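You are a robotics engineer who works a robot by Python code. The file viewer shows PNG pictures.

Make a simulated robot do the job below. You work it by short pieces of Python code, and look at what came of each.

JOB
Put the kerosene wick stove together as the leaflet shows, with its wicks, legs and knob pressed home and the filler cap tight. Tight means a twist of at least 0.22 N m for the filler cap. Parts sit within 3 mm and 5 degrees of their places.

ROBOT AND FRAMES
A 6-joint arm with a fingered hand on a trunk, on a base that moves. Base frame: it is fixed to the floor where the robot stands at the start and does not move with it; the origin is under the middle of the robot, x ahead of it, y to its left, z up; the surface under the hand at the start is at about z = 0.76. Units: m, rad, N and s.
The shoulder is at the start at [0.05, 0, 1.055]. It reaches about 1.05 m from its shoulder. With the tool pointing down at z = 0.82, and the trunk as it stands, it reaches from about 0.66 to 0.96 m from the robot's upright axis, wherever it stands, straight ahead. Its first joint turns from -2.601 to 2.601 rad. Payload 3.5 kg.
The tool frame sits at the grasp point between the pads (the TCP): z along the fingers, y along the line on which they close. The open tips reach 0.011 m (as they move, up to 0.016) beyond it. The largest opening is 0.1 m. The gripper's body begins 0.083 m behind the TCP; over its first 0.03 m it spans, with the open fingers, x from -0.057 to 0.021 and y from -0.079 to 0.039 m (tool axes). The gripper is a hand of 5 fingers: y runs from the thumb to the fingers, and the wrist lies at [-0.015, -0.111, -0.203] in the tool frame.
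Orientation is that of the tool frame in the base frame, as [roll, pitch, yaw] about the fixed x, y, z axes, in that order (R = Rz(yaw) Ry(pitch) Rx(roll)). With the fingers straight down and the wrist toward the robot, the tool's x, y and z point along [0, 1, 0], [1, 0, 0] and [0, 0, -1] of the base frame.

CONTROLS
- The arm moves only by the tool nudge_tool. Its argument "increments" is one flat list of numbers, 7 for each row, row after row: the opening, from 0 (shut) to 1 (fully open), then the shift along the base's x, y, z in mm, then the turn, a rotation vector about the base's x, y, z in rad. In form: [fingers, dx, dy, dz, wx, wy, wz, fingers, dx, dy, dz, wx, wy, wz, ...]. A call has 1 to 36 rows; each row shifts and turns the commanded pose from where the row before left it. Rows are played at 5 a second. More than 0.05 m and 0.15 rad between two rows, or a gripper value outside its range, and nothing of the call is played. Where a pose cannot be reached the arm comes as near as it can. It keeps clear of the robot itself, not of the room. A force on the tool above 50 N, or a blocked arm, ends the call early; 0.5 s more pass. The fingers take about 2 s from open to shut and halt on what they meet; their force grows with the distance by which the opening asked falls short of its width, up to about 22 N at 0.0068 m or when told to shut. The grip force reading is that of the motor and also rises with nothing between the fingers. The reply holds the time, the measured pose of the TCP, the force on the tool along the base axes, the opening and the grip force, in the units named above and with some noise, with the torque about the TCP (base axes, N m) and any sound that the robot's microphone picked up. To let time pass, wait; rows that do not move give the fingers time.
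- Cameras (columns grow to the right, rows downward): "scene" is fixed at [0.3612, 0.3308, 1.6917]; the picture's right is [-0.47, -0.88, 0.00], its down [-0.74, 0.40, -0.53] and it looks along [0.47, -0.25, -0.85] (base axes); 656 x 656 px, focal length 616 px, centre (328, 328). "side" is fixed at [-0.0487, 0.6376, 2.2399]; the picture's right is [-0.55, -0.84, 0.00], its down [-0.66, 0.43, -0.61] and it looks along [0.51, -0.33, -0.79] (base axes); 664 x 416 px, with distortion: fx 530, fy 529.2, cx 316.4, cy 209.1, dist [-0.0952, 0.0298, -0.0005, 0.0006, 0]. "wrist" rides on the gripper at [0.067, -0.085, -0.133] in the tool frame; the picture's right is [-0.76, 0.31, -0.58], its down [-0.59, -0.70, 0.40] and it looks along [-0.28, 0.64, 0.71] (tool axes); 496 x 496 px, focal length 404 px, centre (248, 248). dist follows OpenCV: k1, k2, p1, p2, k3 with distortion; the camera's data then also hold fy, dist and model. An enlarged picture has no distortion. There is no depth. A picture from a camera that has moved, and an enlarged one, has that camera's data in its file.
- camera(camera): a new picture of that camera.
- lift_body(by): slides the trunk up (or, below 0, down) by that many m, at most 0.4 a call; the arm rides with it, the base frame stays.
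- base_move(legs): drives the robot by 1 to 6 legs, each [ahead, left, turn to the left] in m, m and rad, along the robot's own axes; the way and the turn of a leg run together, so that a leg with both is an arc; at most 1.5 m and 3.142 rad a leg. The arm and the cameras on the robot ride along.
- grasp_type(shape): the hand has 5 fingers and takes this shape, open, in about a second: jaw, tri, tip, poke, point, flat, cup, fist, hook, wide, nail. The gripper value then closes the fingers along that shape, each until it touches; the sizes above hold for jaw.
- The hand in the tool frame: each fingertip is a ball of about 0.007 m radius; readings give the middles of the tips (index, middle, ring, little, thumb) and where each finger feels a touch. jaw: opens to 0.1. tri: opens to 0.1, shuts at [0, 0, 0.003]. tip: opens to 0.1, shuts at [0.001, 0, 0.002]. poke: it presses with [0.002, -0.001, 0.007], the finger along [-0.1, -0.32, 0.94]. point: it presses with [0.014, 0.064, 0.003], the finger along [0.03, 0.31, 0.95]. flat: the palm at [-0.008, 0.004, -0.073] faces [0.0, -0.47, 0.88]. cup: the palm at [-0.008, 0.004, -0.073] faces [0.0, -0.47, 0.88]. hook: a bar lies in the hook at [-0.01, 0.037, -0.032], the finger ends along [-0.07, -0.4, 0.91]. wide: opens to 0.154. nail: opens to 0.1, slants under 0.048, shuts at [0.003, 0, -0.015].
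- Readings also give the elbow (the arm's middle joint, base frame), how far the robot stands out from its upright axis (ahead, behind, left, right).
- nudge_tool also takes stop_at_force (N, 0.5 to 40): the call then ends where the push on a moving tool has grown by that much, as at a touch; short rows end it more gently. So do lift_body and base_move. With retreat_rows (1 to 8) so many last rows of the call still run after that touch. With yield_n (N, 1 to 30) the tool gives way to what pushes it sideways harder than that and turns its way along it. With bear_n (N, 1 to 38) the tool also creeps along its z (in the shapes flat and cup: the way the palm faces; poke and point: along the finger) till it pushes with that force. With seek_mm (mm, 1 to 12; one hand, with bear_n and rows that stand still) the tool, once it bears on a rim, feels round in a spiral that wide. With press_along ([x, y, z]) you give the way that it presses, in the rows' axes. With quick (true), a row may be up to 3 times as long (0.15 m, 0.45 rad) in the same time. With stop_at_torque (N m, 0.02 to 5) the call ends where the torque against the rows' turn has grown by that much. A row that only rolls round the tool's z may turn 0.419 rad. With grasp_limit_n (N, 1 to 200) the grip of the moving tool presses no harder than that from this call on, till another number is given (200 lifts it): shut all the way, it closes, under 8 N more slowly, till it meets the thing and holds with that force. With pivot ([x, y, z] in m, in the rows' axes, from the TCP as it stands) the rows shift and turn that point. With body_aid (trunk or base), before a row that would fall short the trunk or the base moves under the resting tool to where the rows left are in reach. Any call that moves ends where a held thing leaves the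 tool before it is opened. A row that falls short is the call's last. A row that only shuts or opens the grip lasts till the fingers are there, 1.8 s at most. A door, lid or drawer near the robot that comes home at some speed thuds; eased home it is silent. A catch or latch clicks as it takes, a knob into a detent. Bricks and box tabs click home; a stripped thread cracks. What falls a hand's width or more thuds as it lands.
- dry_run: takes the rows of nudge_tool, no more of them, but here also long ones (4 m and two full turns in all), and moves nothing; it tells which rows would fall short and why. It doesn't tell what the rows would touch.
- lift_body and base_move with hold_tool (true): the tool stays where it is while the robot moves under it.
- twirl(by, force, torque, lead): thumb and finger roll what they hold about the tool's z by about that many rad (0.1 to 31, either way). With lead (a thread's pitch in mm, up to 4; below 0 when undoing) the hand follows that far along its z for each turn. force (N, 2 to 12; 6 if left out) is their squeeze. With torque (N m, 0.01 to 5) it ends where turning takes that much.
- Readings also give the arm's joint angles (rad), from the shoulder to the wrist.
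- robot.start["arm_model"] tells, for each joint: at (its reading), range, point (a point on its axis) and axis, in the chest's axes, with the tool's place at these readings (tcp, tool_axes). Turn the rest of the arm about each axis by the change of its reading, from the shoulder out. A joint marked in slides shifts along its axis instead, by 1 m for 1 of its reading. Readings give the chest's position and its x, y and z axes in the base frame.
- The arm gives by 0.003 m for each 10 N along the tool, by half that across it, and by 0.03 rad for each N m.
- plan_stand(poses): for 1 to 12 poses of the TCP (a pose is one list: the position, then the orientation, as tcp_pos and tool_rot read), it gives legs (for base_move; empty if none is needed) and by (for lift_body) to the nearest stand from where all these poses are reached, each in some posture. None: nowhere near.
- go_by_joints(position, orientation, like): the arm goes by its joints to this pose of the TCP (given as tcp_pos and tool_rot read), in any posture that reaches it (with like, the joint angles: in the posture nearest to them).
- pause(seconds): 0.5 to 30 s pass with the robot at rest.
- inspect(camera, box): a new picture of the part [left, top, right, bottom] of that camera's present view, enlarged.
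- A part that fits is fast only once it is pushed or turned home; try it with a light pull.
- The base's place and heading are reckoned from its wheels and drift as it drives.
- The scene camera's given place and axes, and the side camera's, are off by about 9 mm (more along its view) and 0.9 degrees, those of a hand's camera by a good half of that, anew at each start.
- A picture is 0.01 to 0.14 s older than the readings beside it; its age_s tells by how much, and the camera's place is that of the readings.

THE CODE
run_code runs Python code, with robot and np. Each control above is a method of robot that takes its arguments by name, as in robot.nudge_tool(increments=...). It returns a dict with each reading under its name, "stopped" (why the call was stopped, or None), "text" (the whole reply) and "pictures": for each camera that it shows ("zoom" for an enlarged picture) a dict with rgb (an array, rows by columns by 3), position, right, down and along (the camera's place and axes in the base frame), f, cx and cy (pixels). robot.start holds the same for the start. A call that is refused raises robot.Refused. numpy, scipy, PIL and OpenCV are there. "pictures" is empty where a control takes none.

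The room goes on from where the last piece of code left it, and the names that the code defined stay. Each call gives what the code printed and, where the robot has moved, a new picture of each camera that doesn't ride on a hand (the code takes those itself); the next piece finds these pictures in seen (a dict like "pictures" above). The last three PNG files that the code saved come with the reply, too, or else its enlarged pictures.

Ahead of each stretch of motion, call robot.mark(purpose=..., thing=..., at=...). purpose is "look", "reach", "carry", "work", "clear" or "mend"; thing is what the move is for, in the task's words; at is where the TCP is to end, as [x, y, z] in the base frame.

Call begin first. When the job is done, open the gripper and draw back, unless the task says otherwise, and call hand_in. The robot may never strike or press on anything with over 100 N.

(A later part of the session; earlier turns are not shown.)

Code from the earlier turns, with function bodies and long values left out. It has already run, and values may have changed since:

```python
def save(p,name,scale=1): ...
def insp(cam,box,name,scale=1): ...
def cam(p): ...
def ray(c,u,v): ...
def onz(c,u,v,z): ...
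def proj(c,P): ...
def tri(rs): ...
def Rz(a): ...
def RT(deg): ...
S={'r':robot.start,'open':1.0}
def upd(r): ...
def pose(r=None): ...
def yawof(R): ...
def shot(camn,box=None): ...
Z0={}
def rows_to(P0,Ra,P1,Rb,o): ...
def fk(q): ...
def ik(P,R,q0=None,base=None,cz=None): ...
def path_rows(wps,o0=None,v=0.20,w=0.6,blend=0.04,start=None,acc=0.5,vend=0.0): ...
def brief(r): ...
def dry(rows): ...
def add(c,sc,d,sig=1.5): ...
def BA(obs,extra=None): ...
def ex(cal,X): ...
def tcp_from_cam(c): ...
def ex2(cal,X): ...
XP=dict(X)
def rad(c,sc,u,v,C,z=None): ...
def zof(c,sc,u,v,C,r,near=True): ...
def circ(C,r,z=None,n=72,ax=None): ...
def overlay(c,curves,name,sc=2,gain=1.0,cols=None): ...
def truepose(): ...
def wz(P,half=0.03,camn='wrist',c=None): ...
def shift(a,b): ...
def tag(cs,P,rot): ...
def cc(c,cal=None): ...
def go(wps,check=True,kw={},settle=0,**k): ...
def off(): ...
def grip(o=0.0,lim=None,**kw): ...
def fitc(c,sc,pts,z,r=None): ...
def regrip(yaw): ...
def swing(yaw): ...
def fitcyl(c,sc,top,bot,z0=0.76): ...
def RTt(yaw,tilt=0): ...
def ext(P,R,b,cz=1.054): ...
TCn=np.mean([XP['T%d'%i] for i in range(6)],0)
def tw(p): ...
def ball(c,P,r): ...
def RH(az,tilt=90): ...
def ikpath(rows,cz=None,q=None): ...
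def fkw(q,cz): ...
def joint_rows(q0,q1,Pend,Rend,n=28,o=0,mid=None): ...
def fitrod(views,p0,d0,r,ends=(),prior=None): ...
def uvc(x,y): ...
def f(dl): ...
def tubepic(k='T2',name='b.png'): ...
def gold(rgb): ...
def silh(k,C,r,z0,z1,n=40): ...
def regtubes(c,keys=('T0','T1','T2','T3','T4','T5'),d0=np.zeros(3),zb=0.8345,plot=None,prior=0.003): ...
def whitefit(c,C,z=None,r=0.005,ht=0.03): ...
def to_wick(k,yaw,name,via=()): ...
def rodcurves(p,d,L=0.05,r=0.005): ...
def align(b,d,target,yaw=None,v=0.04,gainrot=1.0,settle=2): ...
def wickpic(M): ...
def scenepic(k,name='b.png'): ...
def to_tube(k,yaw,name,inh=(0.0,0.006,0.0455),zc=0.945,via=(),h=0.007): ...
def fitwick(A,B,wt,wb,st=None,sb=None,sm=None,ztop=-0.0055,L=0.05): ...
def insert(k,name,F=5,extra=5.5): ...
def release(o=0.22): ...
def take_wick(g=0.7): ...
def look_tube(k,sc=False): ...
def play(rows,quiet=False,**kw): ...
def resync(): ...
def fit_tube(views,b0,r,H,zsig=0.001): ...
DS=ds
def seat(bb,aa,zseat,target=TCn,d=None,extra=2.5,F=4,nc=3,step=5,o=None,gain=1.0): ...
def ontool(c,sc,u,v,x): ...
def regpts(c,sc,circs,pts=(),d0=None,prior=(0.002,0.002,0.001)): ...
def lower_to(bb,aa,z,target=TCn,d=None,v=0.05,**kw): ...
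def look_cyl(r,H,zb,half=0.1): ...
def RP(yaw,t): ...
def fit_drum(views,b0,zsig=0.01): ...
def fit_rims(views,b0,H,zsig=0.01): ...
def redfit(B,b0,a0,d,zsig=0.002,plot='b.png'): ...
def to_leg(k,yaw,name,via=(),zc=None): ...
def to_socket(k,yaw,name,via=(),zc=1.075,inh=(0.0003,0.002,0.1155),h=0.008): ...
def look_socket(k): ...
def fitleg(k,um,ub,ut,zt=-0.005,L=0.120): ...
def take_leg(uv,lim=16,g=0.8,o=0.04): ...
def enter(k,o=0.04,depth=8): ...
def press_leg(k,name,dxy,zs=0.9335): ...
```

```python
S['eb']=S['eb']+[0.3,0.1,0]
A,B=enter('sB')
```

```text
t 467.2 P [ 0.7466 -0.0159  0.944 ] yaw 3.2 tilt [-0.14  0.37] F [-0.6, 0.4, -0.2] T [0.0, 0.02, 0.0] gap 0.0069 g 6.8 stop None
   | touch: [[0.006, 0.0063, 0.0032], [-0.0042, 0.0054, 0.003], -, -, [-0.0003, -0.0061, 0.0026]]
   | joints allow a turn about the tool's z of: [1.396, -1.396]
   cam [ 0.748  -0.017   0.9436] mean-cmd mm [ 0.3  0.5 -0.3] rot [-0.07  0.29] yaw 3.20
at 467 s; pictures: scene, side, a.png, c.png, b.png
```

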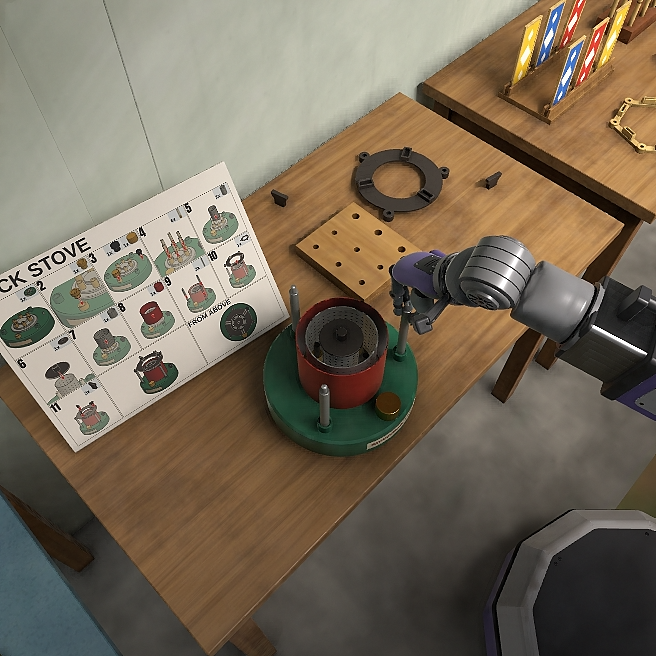

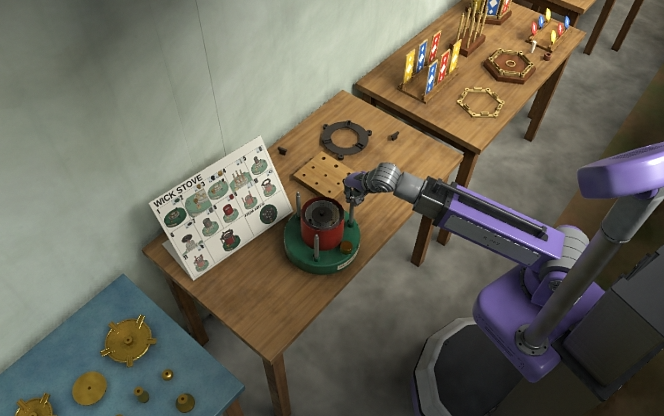

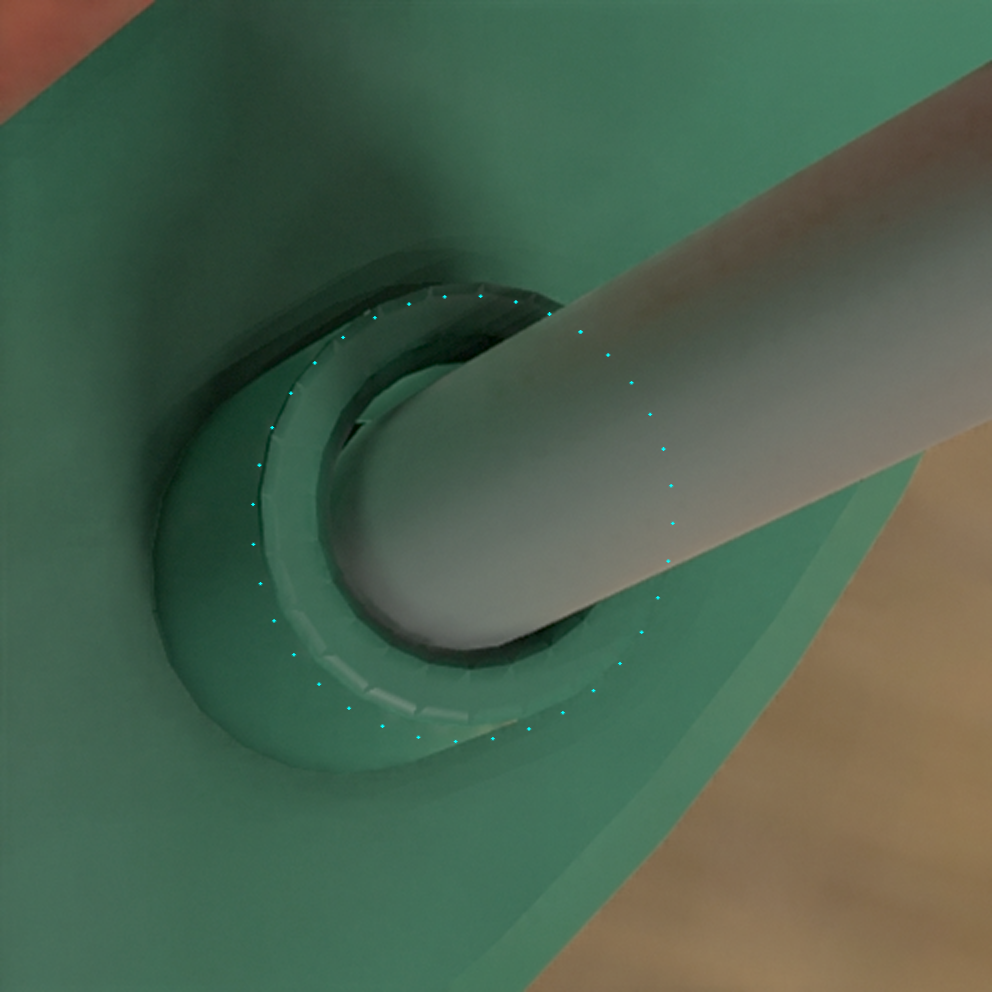

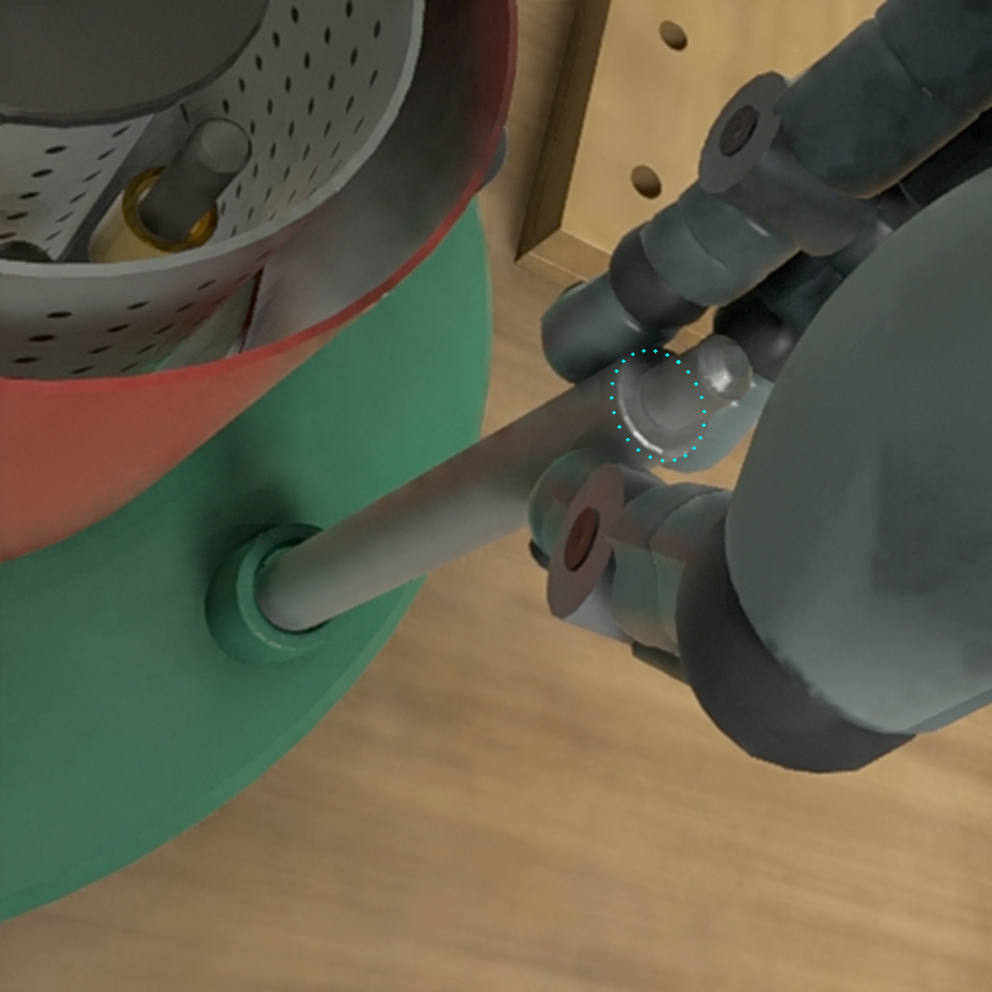

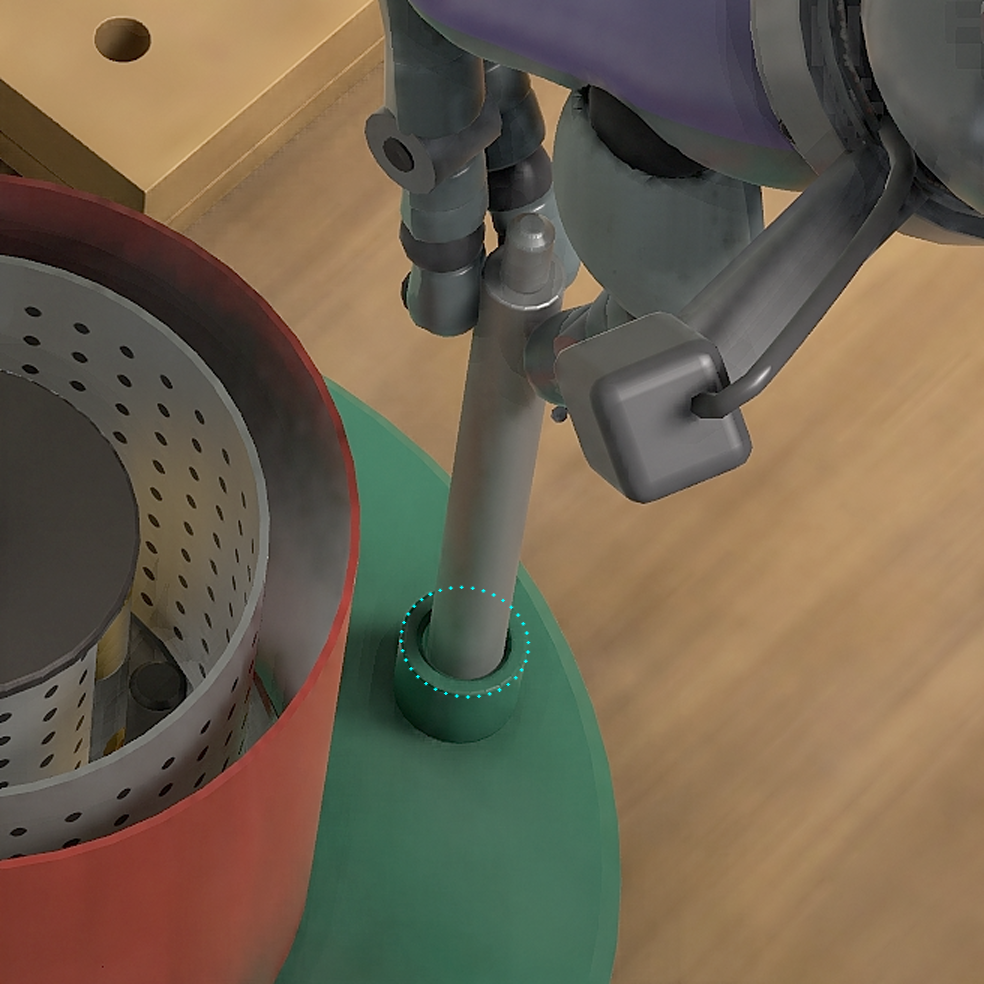

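```python
r=press_leg('sB','third leg',(-3.6,0.9))
Z0['ringz']=wz([1.124,-0.255,0.77],0.125,'scene'); overlay(Z0['ringz'],[],'a.png',sc=2,gain=1.5)
Z0['ringzd']=wz([1.124,-0.255,0.77],0.14,'side'); overlay(Z0['ringzd'],[],'b.png',sc=2,gain=1.5)
```

```text
t 470.0 P [ 0.7428 -0.0162  0.9316] yaw 3.2 tilt [-0.24  0.25] F [0.5, -4.4, 2.3] T [-0.03, -0.06, 0.01] gap 0.0031 g 21.8 stop stopped in row 11: the force on the tool changed by as much as was asked; the commanded pose now lies on the row's line, as far along as the tool got
   | touch: [[0.0077, 0.0074, 0.0032], [-0.0042, 0.0046, 0.0031], -, -, [0.0006, -0.0055, 0.002]]
   | joints allow a turn about the tool's z of: [1.396, -1.396]
   | heard: snap
   | stopped in row 11: the force on the tool changed by as much as was asked; the commanded pose now lies on the row's line, as far along as the tool got
   cam [ 0.7435 -0.017   0.9311] mean-cmd mm [-0.3 -0.7  6.2] rot [-0.26  0.15] yaw 3.18
at 470 s; pictures: scene, side, a.png, b.png
```

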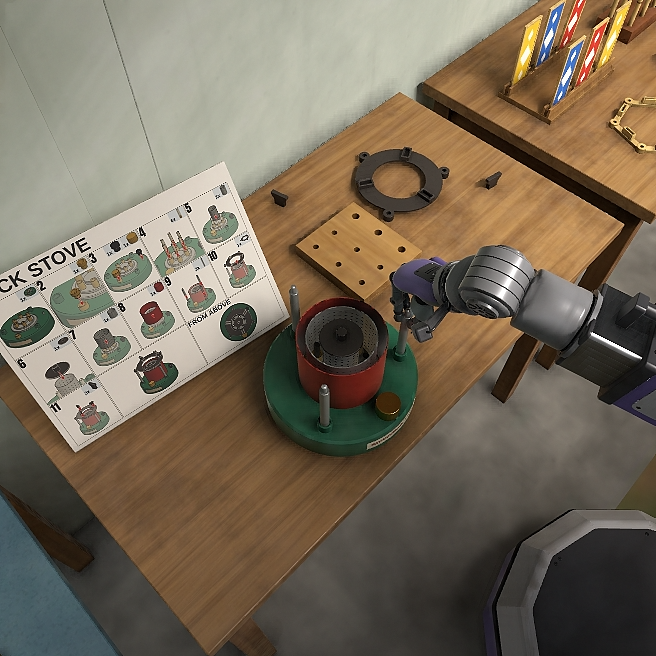

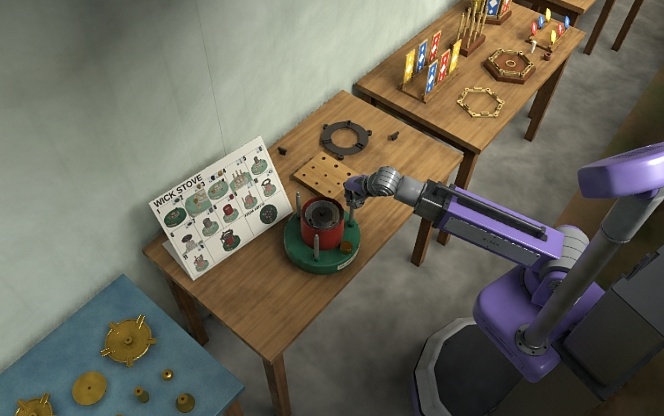

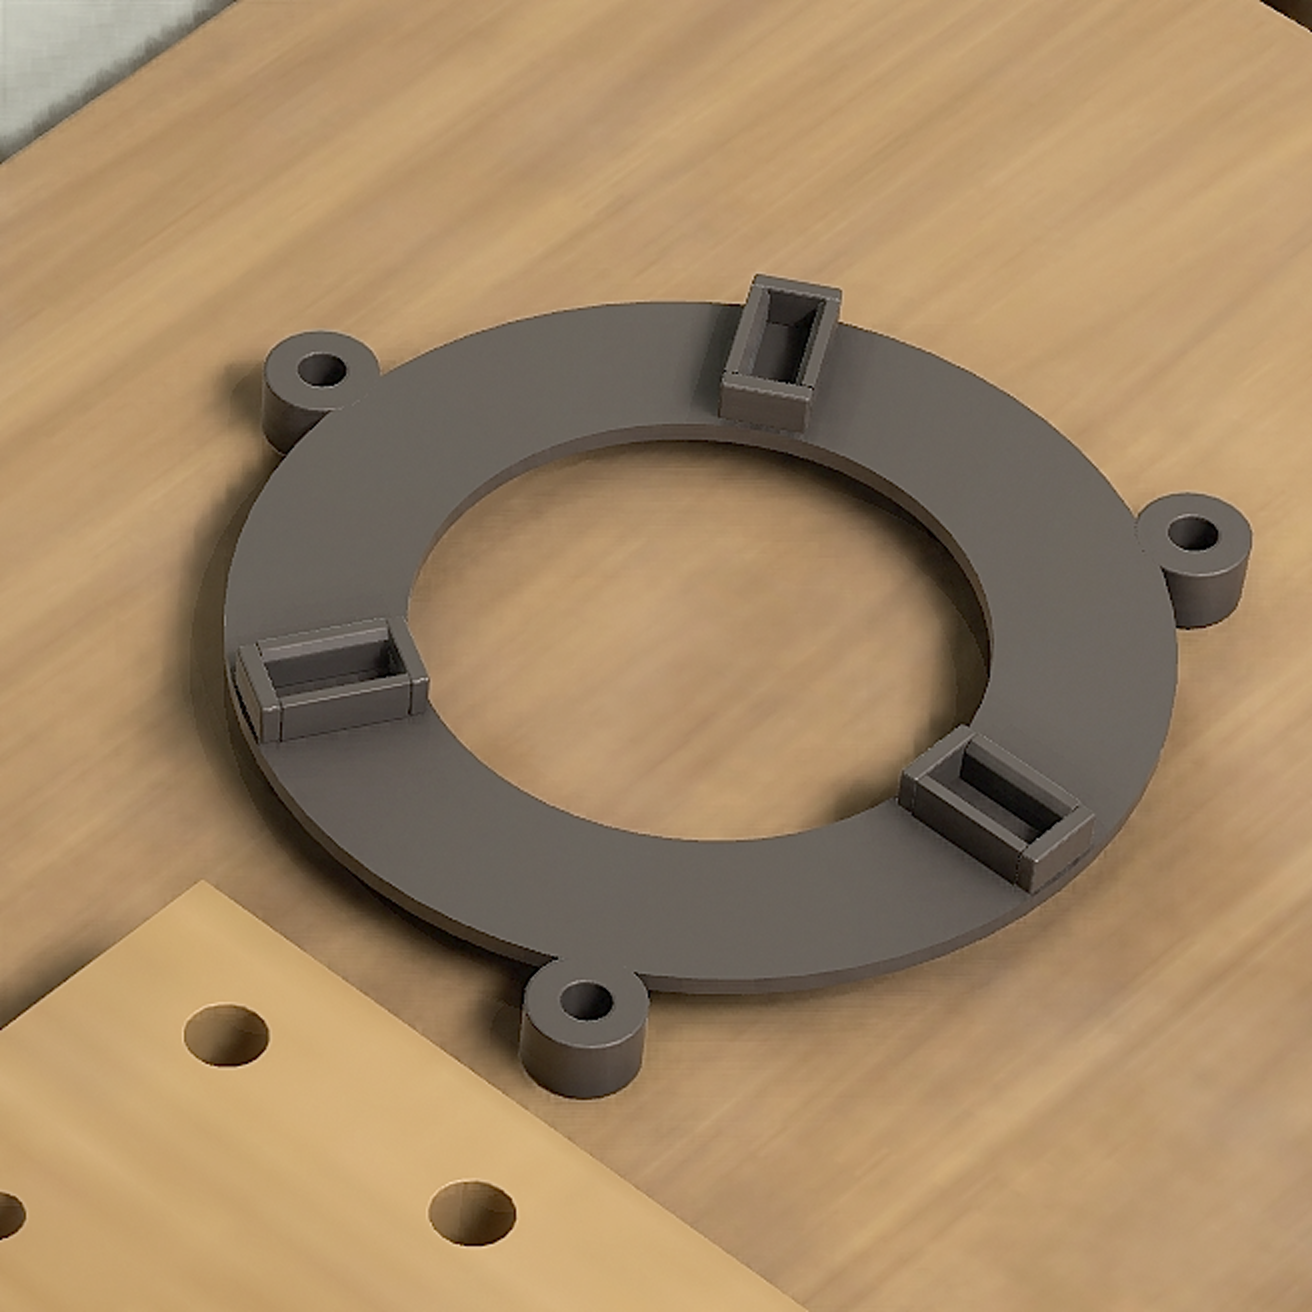

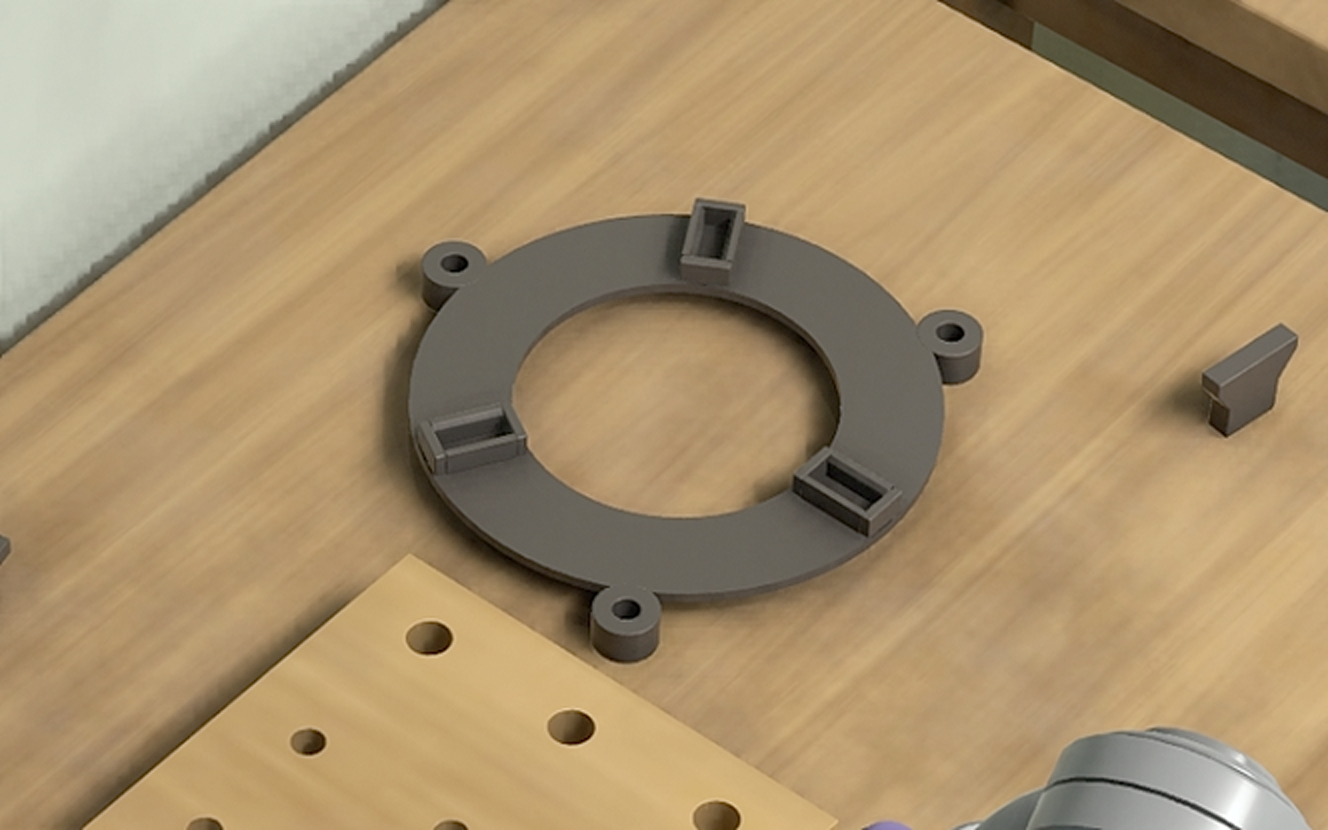

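```python
c=cc(Z0['ringz'])
for z in (0.775,0.776,0.777,0.778):
    L=[onz(c,u/2,v/2,z) for u,v in ((322,370),(1193,534),(587,1000))]; C=np.mean(L,0)
    print(z,C,[round(np.linalg.norm(l-C),4) for l in L],[round(np.degrees(np.arctan2(*(l-C)[1::-1])),1) for l in L])
print(onz(c,582/2,1099/2,0.76),onz(c,584/2,1047/2,0.776),onz(c,584/2,1047/2,0.775))
def ringmodel(C,az,zt=0.016,Ro=0.0897,Ri=0.055,th=0.004,rl=0.011,R=None,bw=0.008,br=(0.056,0.089),bh=0.008):
    # local frame: z=0 at lug bottoms
    cur=[]; O=np.zeros(3)
    cur.append(np.vstack([circ(O,Ro,z=zt,n=90),circ(O,Ri,z=zt,n=60)]))
    l=[];b=[]
    for k in range(3):
        a=np.radians(az+120*k); p=0.1*np.array([np.cos(a),np.sin(a),0])
        l+= [circ(p,rl,z=zt,n=24),circ(p,0.0046,z=zt,n=14),circ(p,rl,z=0,n=24)]
        a+=np.pi/3; e=np.array([np.cos(a),np.sin(a),0]); t=np.array([-e[1],e[0],0])
        for s in np.linspace(0,1,9):
            for sg in (-1,1): b.append(e*(br[0]+s*(br[1]-br[0]))+t*bw*sg+[0,0,zt+bh])
        for rr in br:
            b.append(e*rr+[0,0,zt+bh]); b+= [e*rr+t*bw*sg+[0,0,zt] for sg in(-1,1)]
    cur+= [np.vstack(l),np.array(b)]
    R=np.eye(3) if R is None else R
    return [np.array(C)+x@R.T for x in cur]
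L=[onz(c,u/2,v/2,0.776) for u,v in ((322,370),(1193,534),(587,1000))]; C=np.mean(L,0)
az=np.degrees(np.angle(np.mean([np.exp(3j*np.arctan2(*(l-C)[1::-1])) for l in L])))/3; print(C,az)
RC=np.r_[C[:2],0.76]; RAZ=az
overlay(Z0['ringz'],ringmodel(RC,az),'a.png',sc=2,gain=1.5)
overlay(Z0['ringw1'],ringmodel(RC,az),'b.png',sc=2,gain=1.5)
```

```text
0.775 [ 1.1222 -0.2635  0.775 ] [np.float64(0.0993), np.float64(0.0994), np.float64(0.0992)] [np.float64(15.4), np.float64(-104.8), np.float64(135.2)]
0.776 [ 1.1213 -0.2628  0.776 ] [np.float64(0.0992), np.float64(0.0993), np.float64(0.099)] [np.float64(15.4), np.float64(-104.8), np.float64(135.2)]
0.777 [ 1.1205 -0.2622  0.777 ] [np.float64(0.0991), np.float64(0.0992), np.float64(0.0989)] [np.float64(15.4), np.float64(-104.8), np.float64(135.2)]
0.778 [ 1.1197 -0.2615  0.778 ] [np.float64(0.099), np.float64(0.0991), np.float64(0.0988)] [np.float64(15.4), np.float64(-104.8), np.float64(135.2)]
[ 1.0428 -0.1883  0.76  ] [ 1.0416 -0.1864  0.776 ] [ 1.0423 -0.187   0.775 ]
[ 1.1213 -0.2628  0.776 ] 15.274597522649303
at 470 s; pictures: a.png, b.png
```

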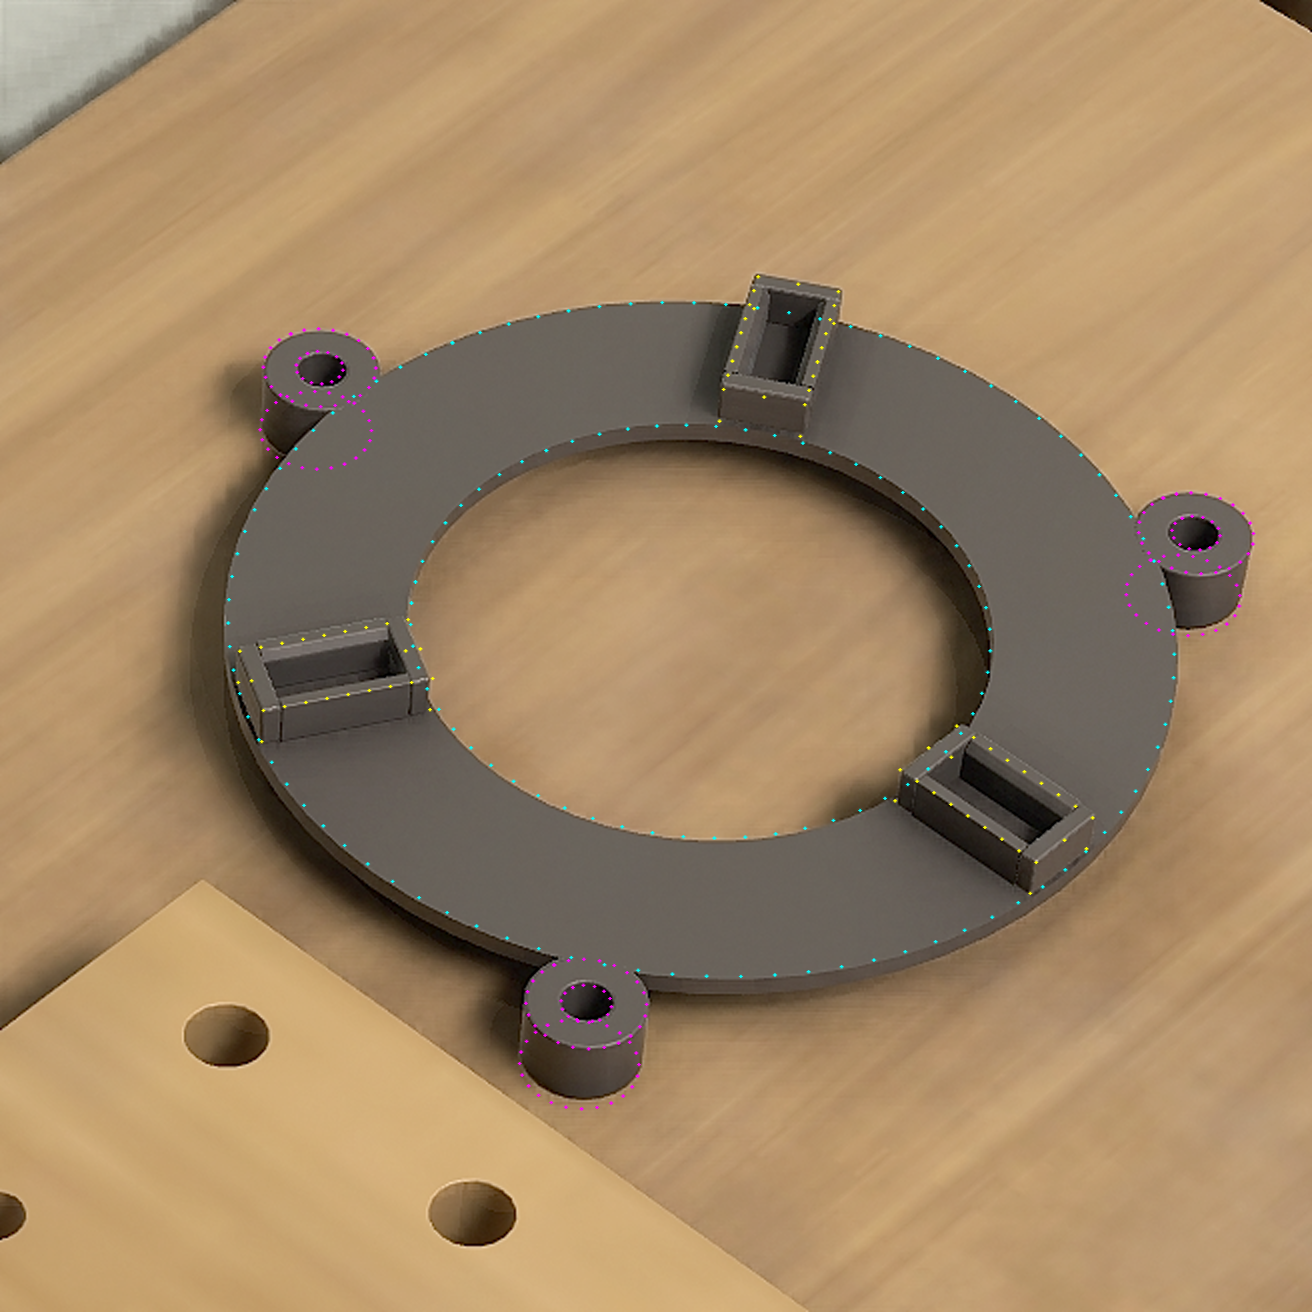

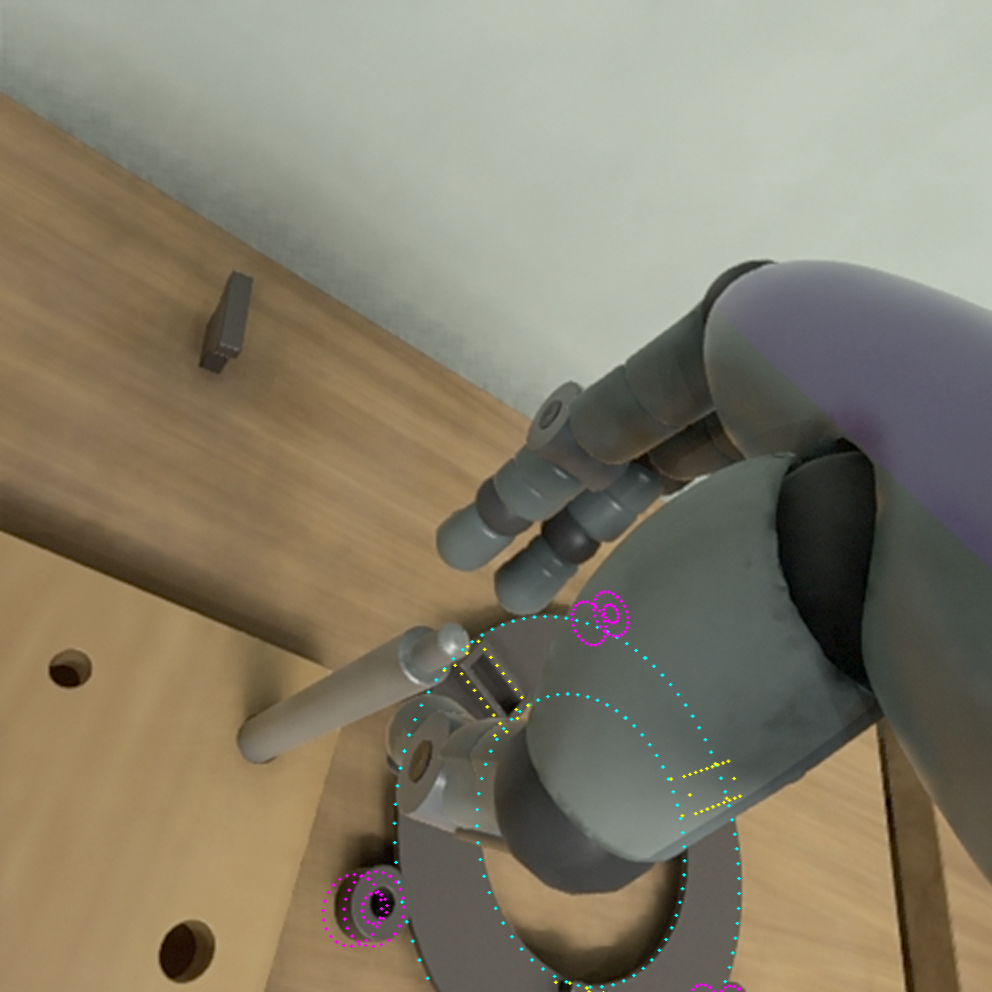

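```python
L=[onz(c,u/2,v/2,0.774) for u,v in ((322,370),(1193,534),(587,1000))]; RC=np.r_[np.mean(L,0)[:2],0.76]; print(RC)
P0=S['cmd'][0].copy()
robot.mark(purpose='clear',thing='third leg',at=[float(P0[0]),float(P0[1]),0.99])
release(0.17)
e=np.array([np.cos(np.radians(RAZ)),np.sin(np.radians(RAZ)),0]); G=RC-0.0725*e+[0,0,0.0125]; RG=RP(RAZ,5)
robot.mark(purpose='reach',thing='top ring',at=[float(x) for x in G])
r=go([(np.r_[P0[:2],0.995],None,0.22),(np.array([0.90,-0.16,0.96]),None,0.4),(G+[0,0,0.085],RG,0.52),(G+[0,0,0.028],RG,0.52)],v=0.22,settle=2,blend=0.04)
print(r['fingertips'])
A=wz(G+[0,0,0],0.075); overlay(A,ringmodel(RC,RAZ,zt=0.014),'a.png',sc=2,gain=1.5)
Z0['ringw3']=shot('wrist'); overlay(Z0['ringw3'],ringmodel(RC,RAZ,zt=0.014),'b.png',sc=2,gain=1.5)
C=wz(TCn+[0,0,0.9-TCn[2]] if len(TCn)==3 else np.r_[TCn,0.9],0.13,'scene'); Z0['legs3']=C
overlay(C,[np.vstack([circ(XP[k]+DS,.007,z=0.9385,n=16) for k in('sA','sB','sC')])],'c.png',sc=2,gain=1.3)
```

```text
[ 1.123  -0.2641  0.76  ]
t 475.9 P [ 1.0503 -0.2812  0.7987] yaw 15.6 tilt [-0.74  5.  ] F [0.0, -0.1, 0.7] T [-0.01, -0.01, 0.05] gap 0.0526 g 0.0 stop None
   | mean force: [0.12, -0.01, -0.14]
   | joints allow a turn about the tool's z of: [1.396, -0.698]
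   cam [ 1.0495 -0.2811  0.7988] mean-cmd mm [-3.2  2.  -1.8] rot [-0.96  4.9 ] yaw 15.53
[[0.0075, 0.0323, 0.0034], [-0.0082, 0.0324, 0.0036], [-0.0246, -0.0174, -0.0411], [-0.0329, -0.0165, -0.0493], [0.0003, -0.0339, 0.0017]]
at 476 s; pictures: scene, side, a.png, b.png, c.png
```

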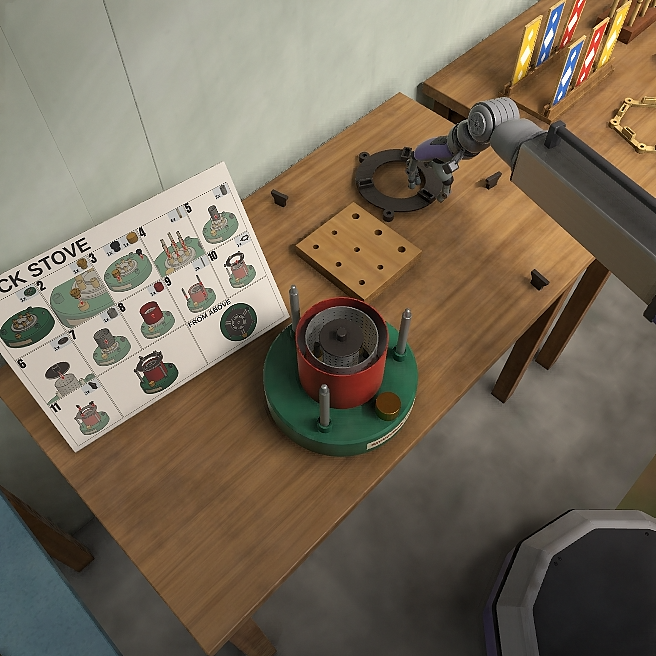

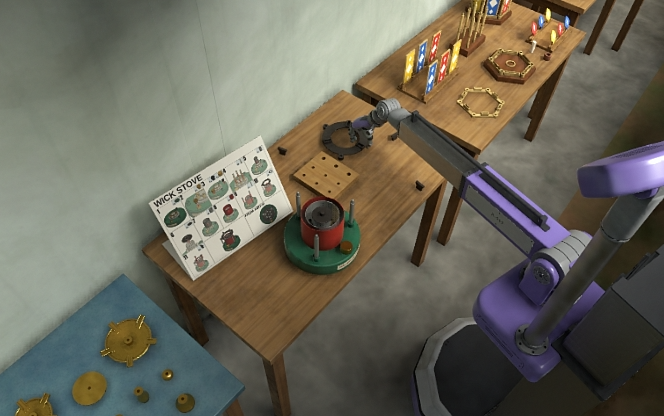

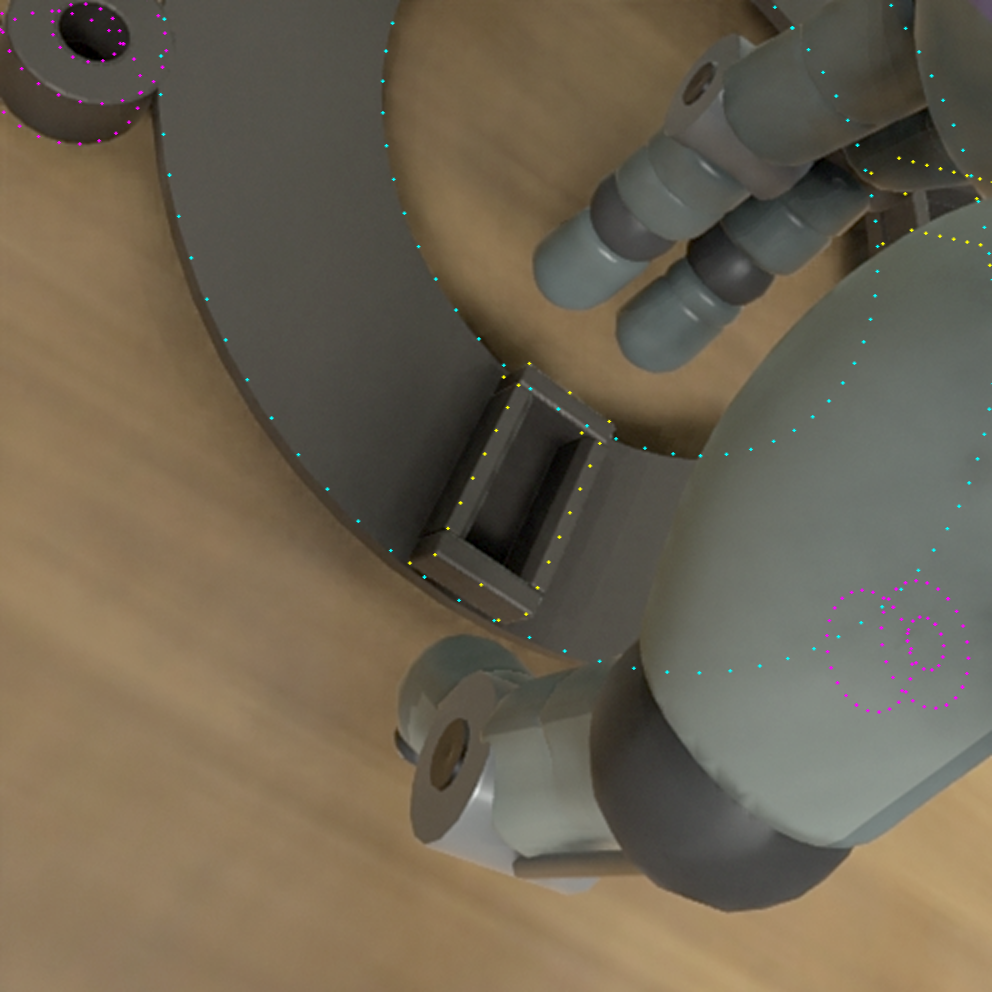

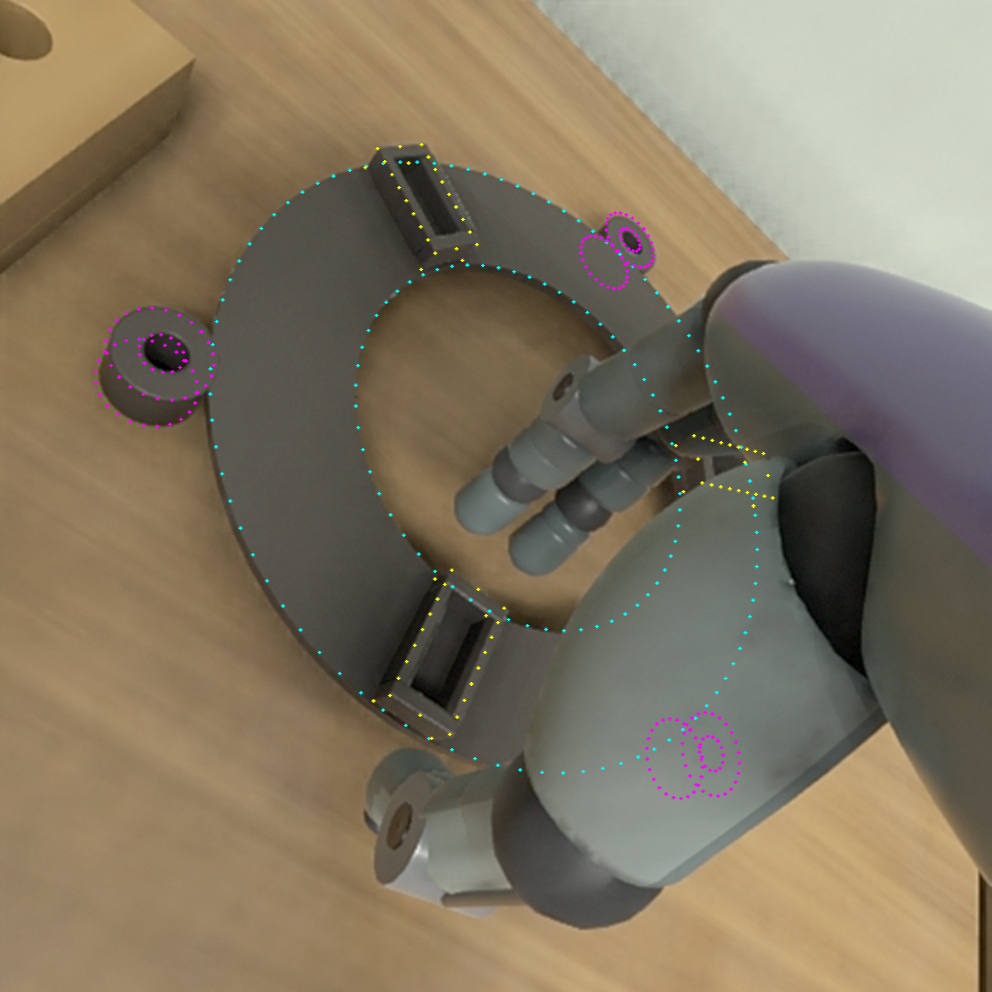

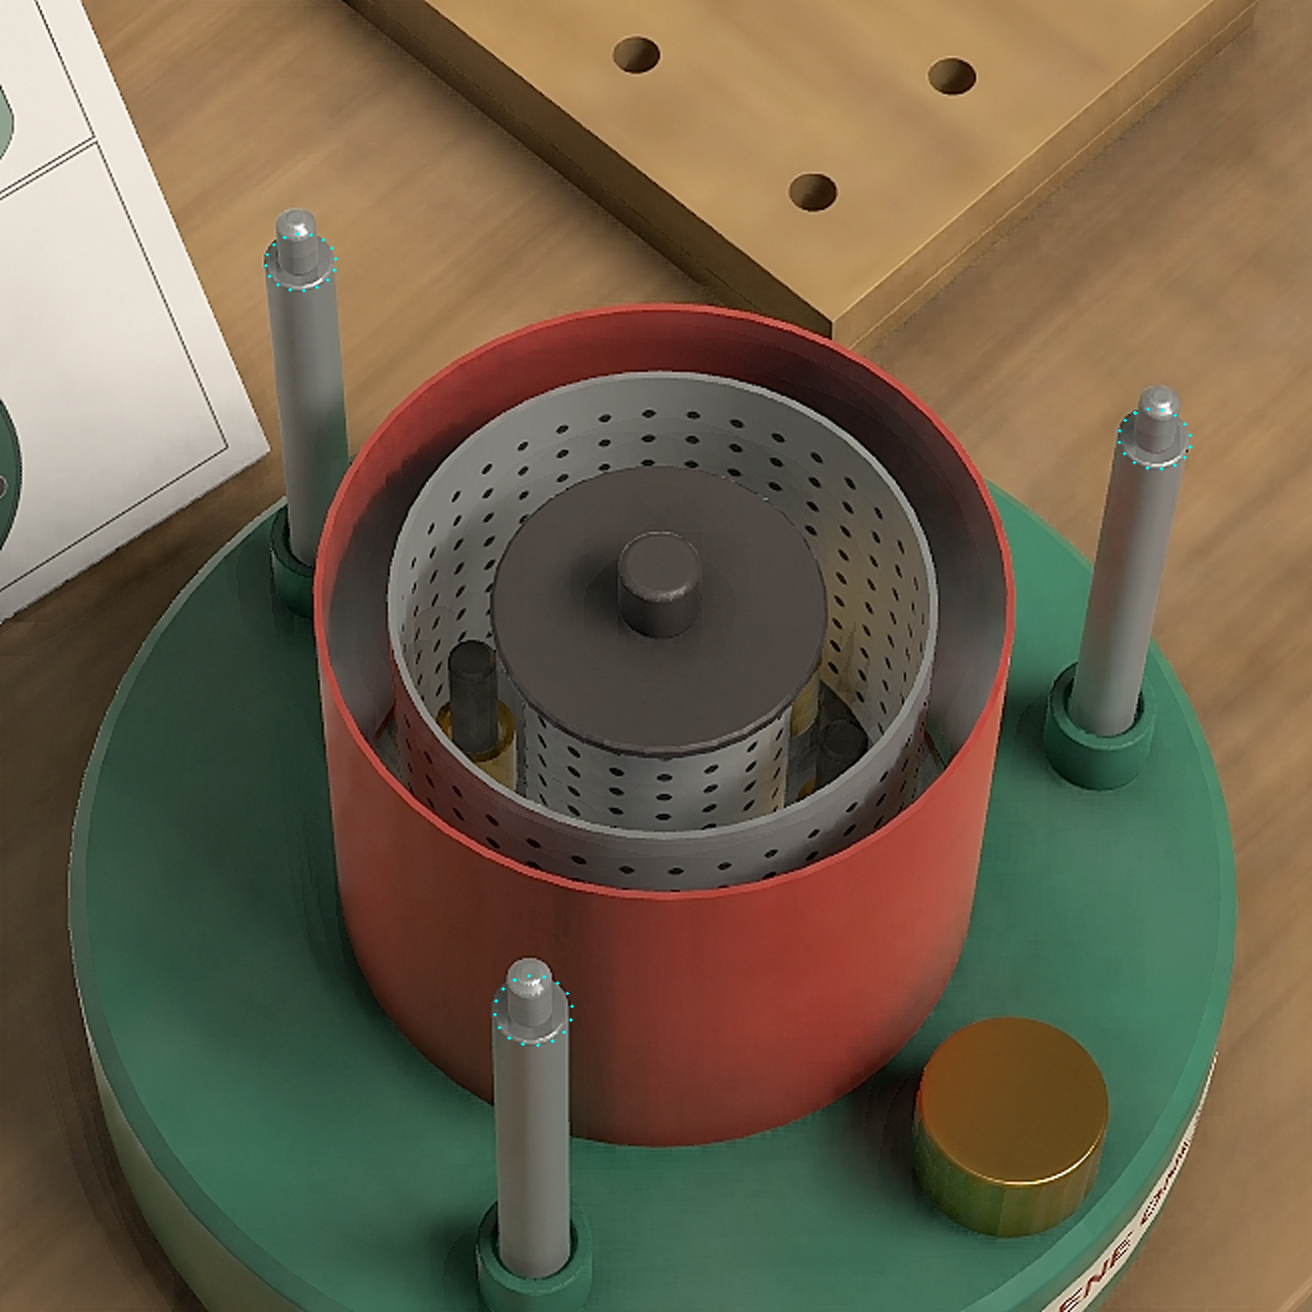

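```python
r=go([(S['cmd'][0]+[0.0036,-0.0014,-0.012],None,0.50),(S['cmd'][0]+[0.0036,-0.0014,-0.0232],None,0.47)],v=0.05,kw=dict(stop_at_force=2.5))
print(r['fingertips']); Pt,Rt=S['true']; print([ (S['mean']+Rt@np.array(r['fingertips'][i])) for i in (0,1,4)])
A=wz(G+[0,0,0],0.05); overlay(A,ringmodel(RC,RAZ,zt=0.014),'a.png',sc=2,gain=1.5)
B=wz(G+[0,0,0.01],0.06,'scene'); overlay(B,[],'b.png',sc=1.5,gain=1.5)
```

```text
t 477.4 P [ 1.0556 -0.2842  0.7766] yaw 15.6 tilt [-0.74  5.  ] F [-0.3, -0.9, -0.7] T [0.0, 0.0, -0.01] gap 0.0463 g 0.1 stop None
   | joints allow a turn about the tool's z of: [1.222, -0.524]
   cam [ 1.0558 -0.2843  0.7771] mean-cmd mm [-0.  -0.3  0.1] rot [-0.87  5.05] yaw 15.47
[[0.0084, 0.0303, 0.0038], [-0.0093, 0.0304, 0.003], [-0.0246, -0.0174, -0.0411], [-0.0332, -0.0157, -0.0495], [-0.0003, -0.0308, 0.0036]]
[array([ 1.0822, -0.2682,  0.7704]), array([ 1.0871, -0.2852,  0.7711]), array([ 1.0259, -0.2928,  0.776 ])]
at 477 s; pictures: scene, side, a.png, b.png
```

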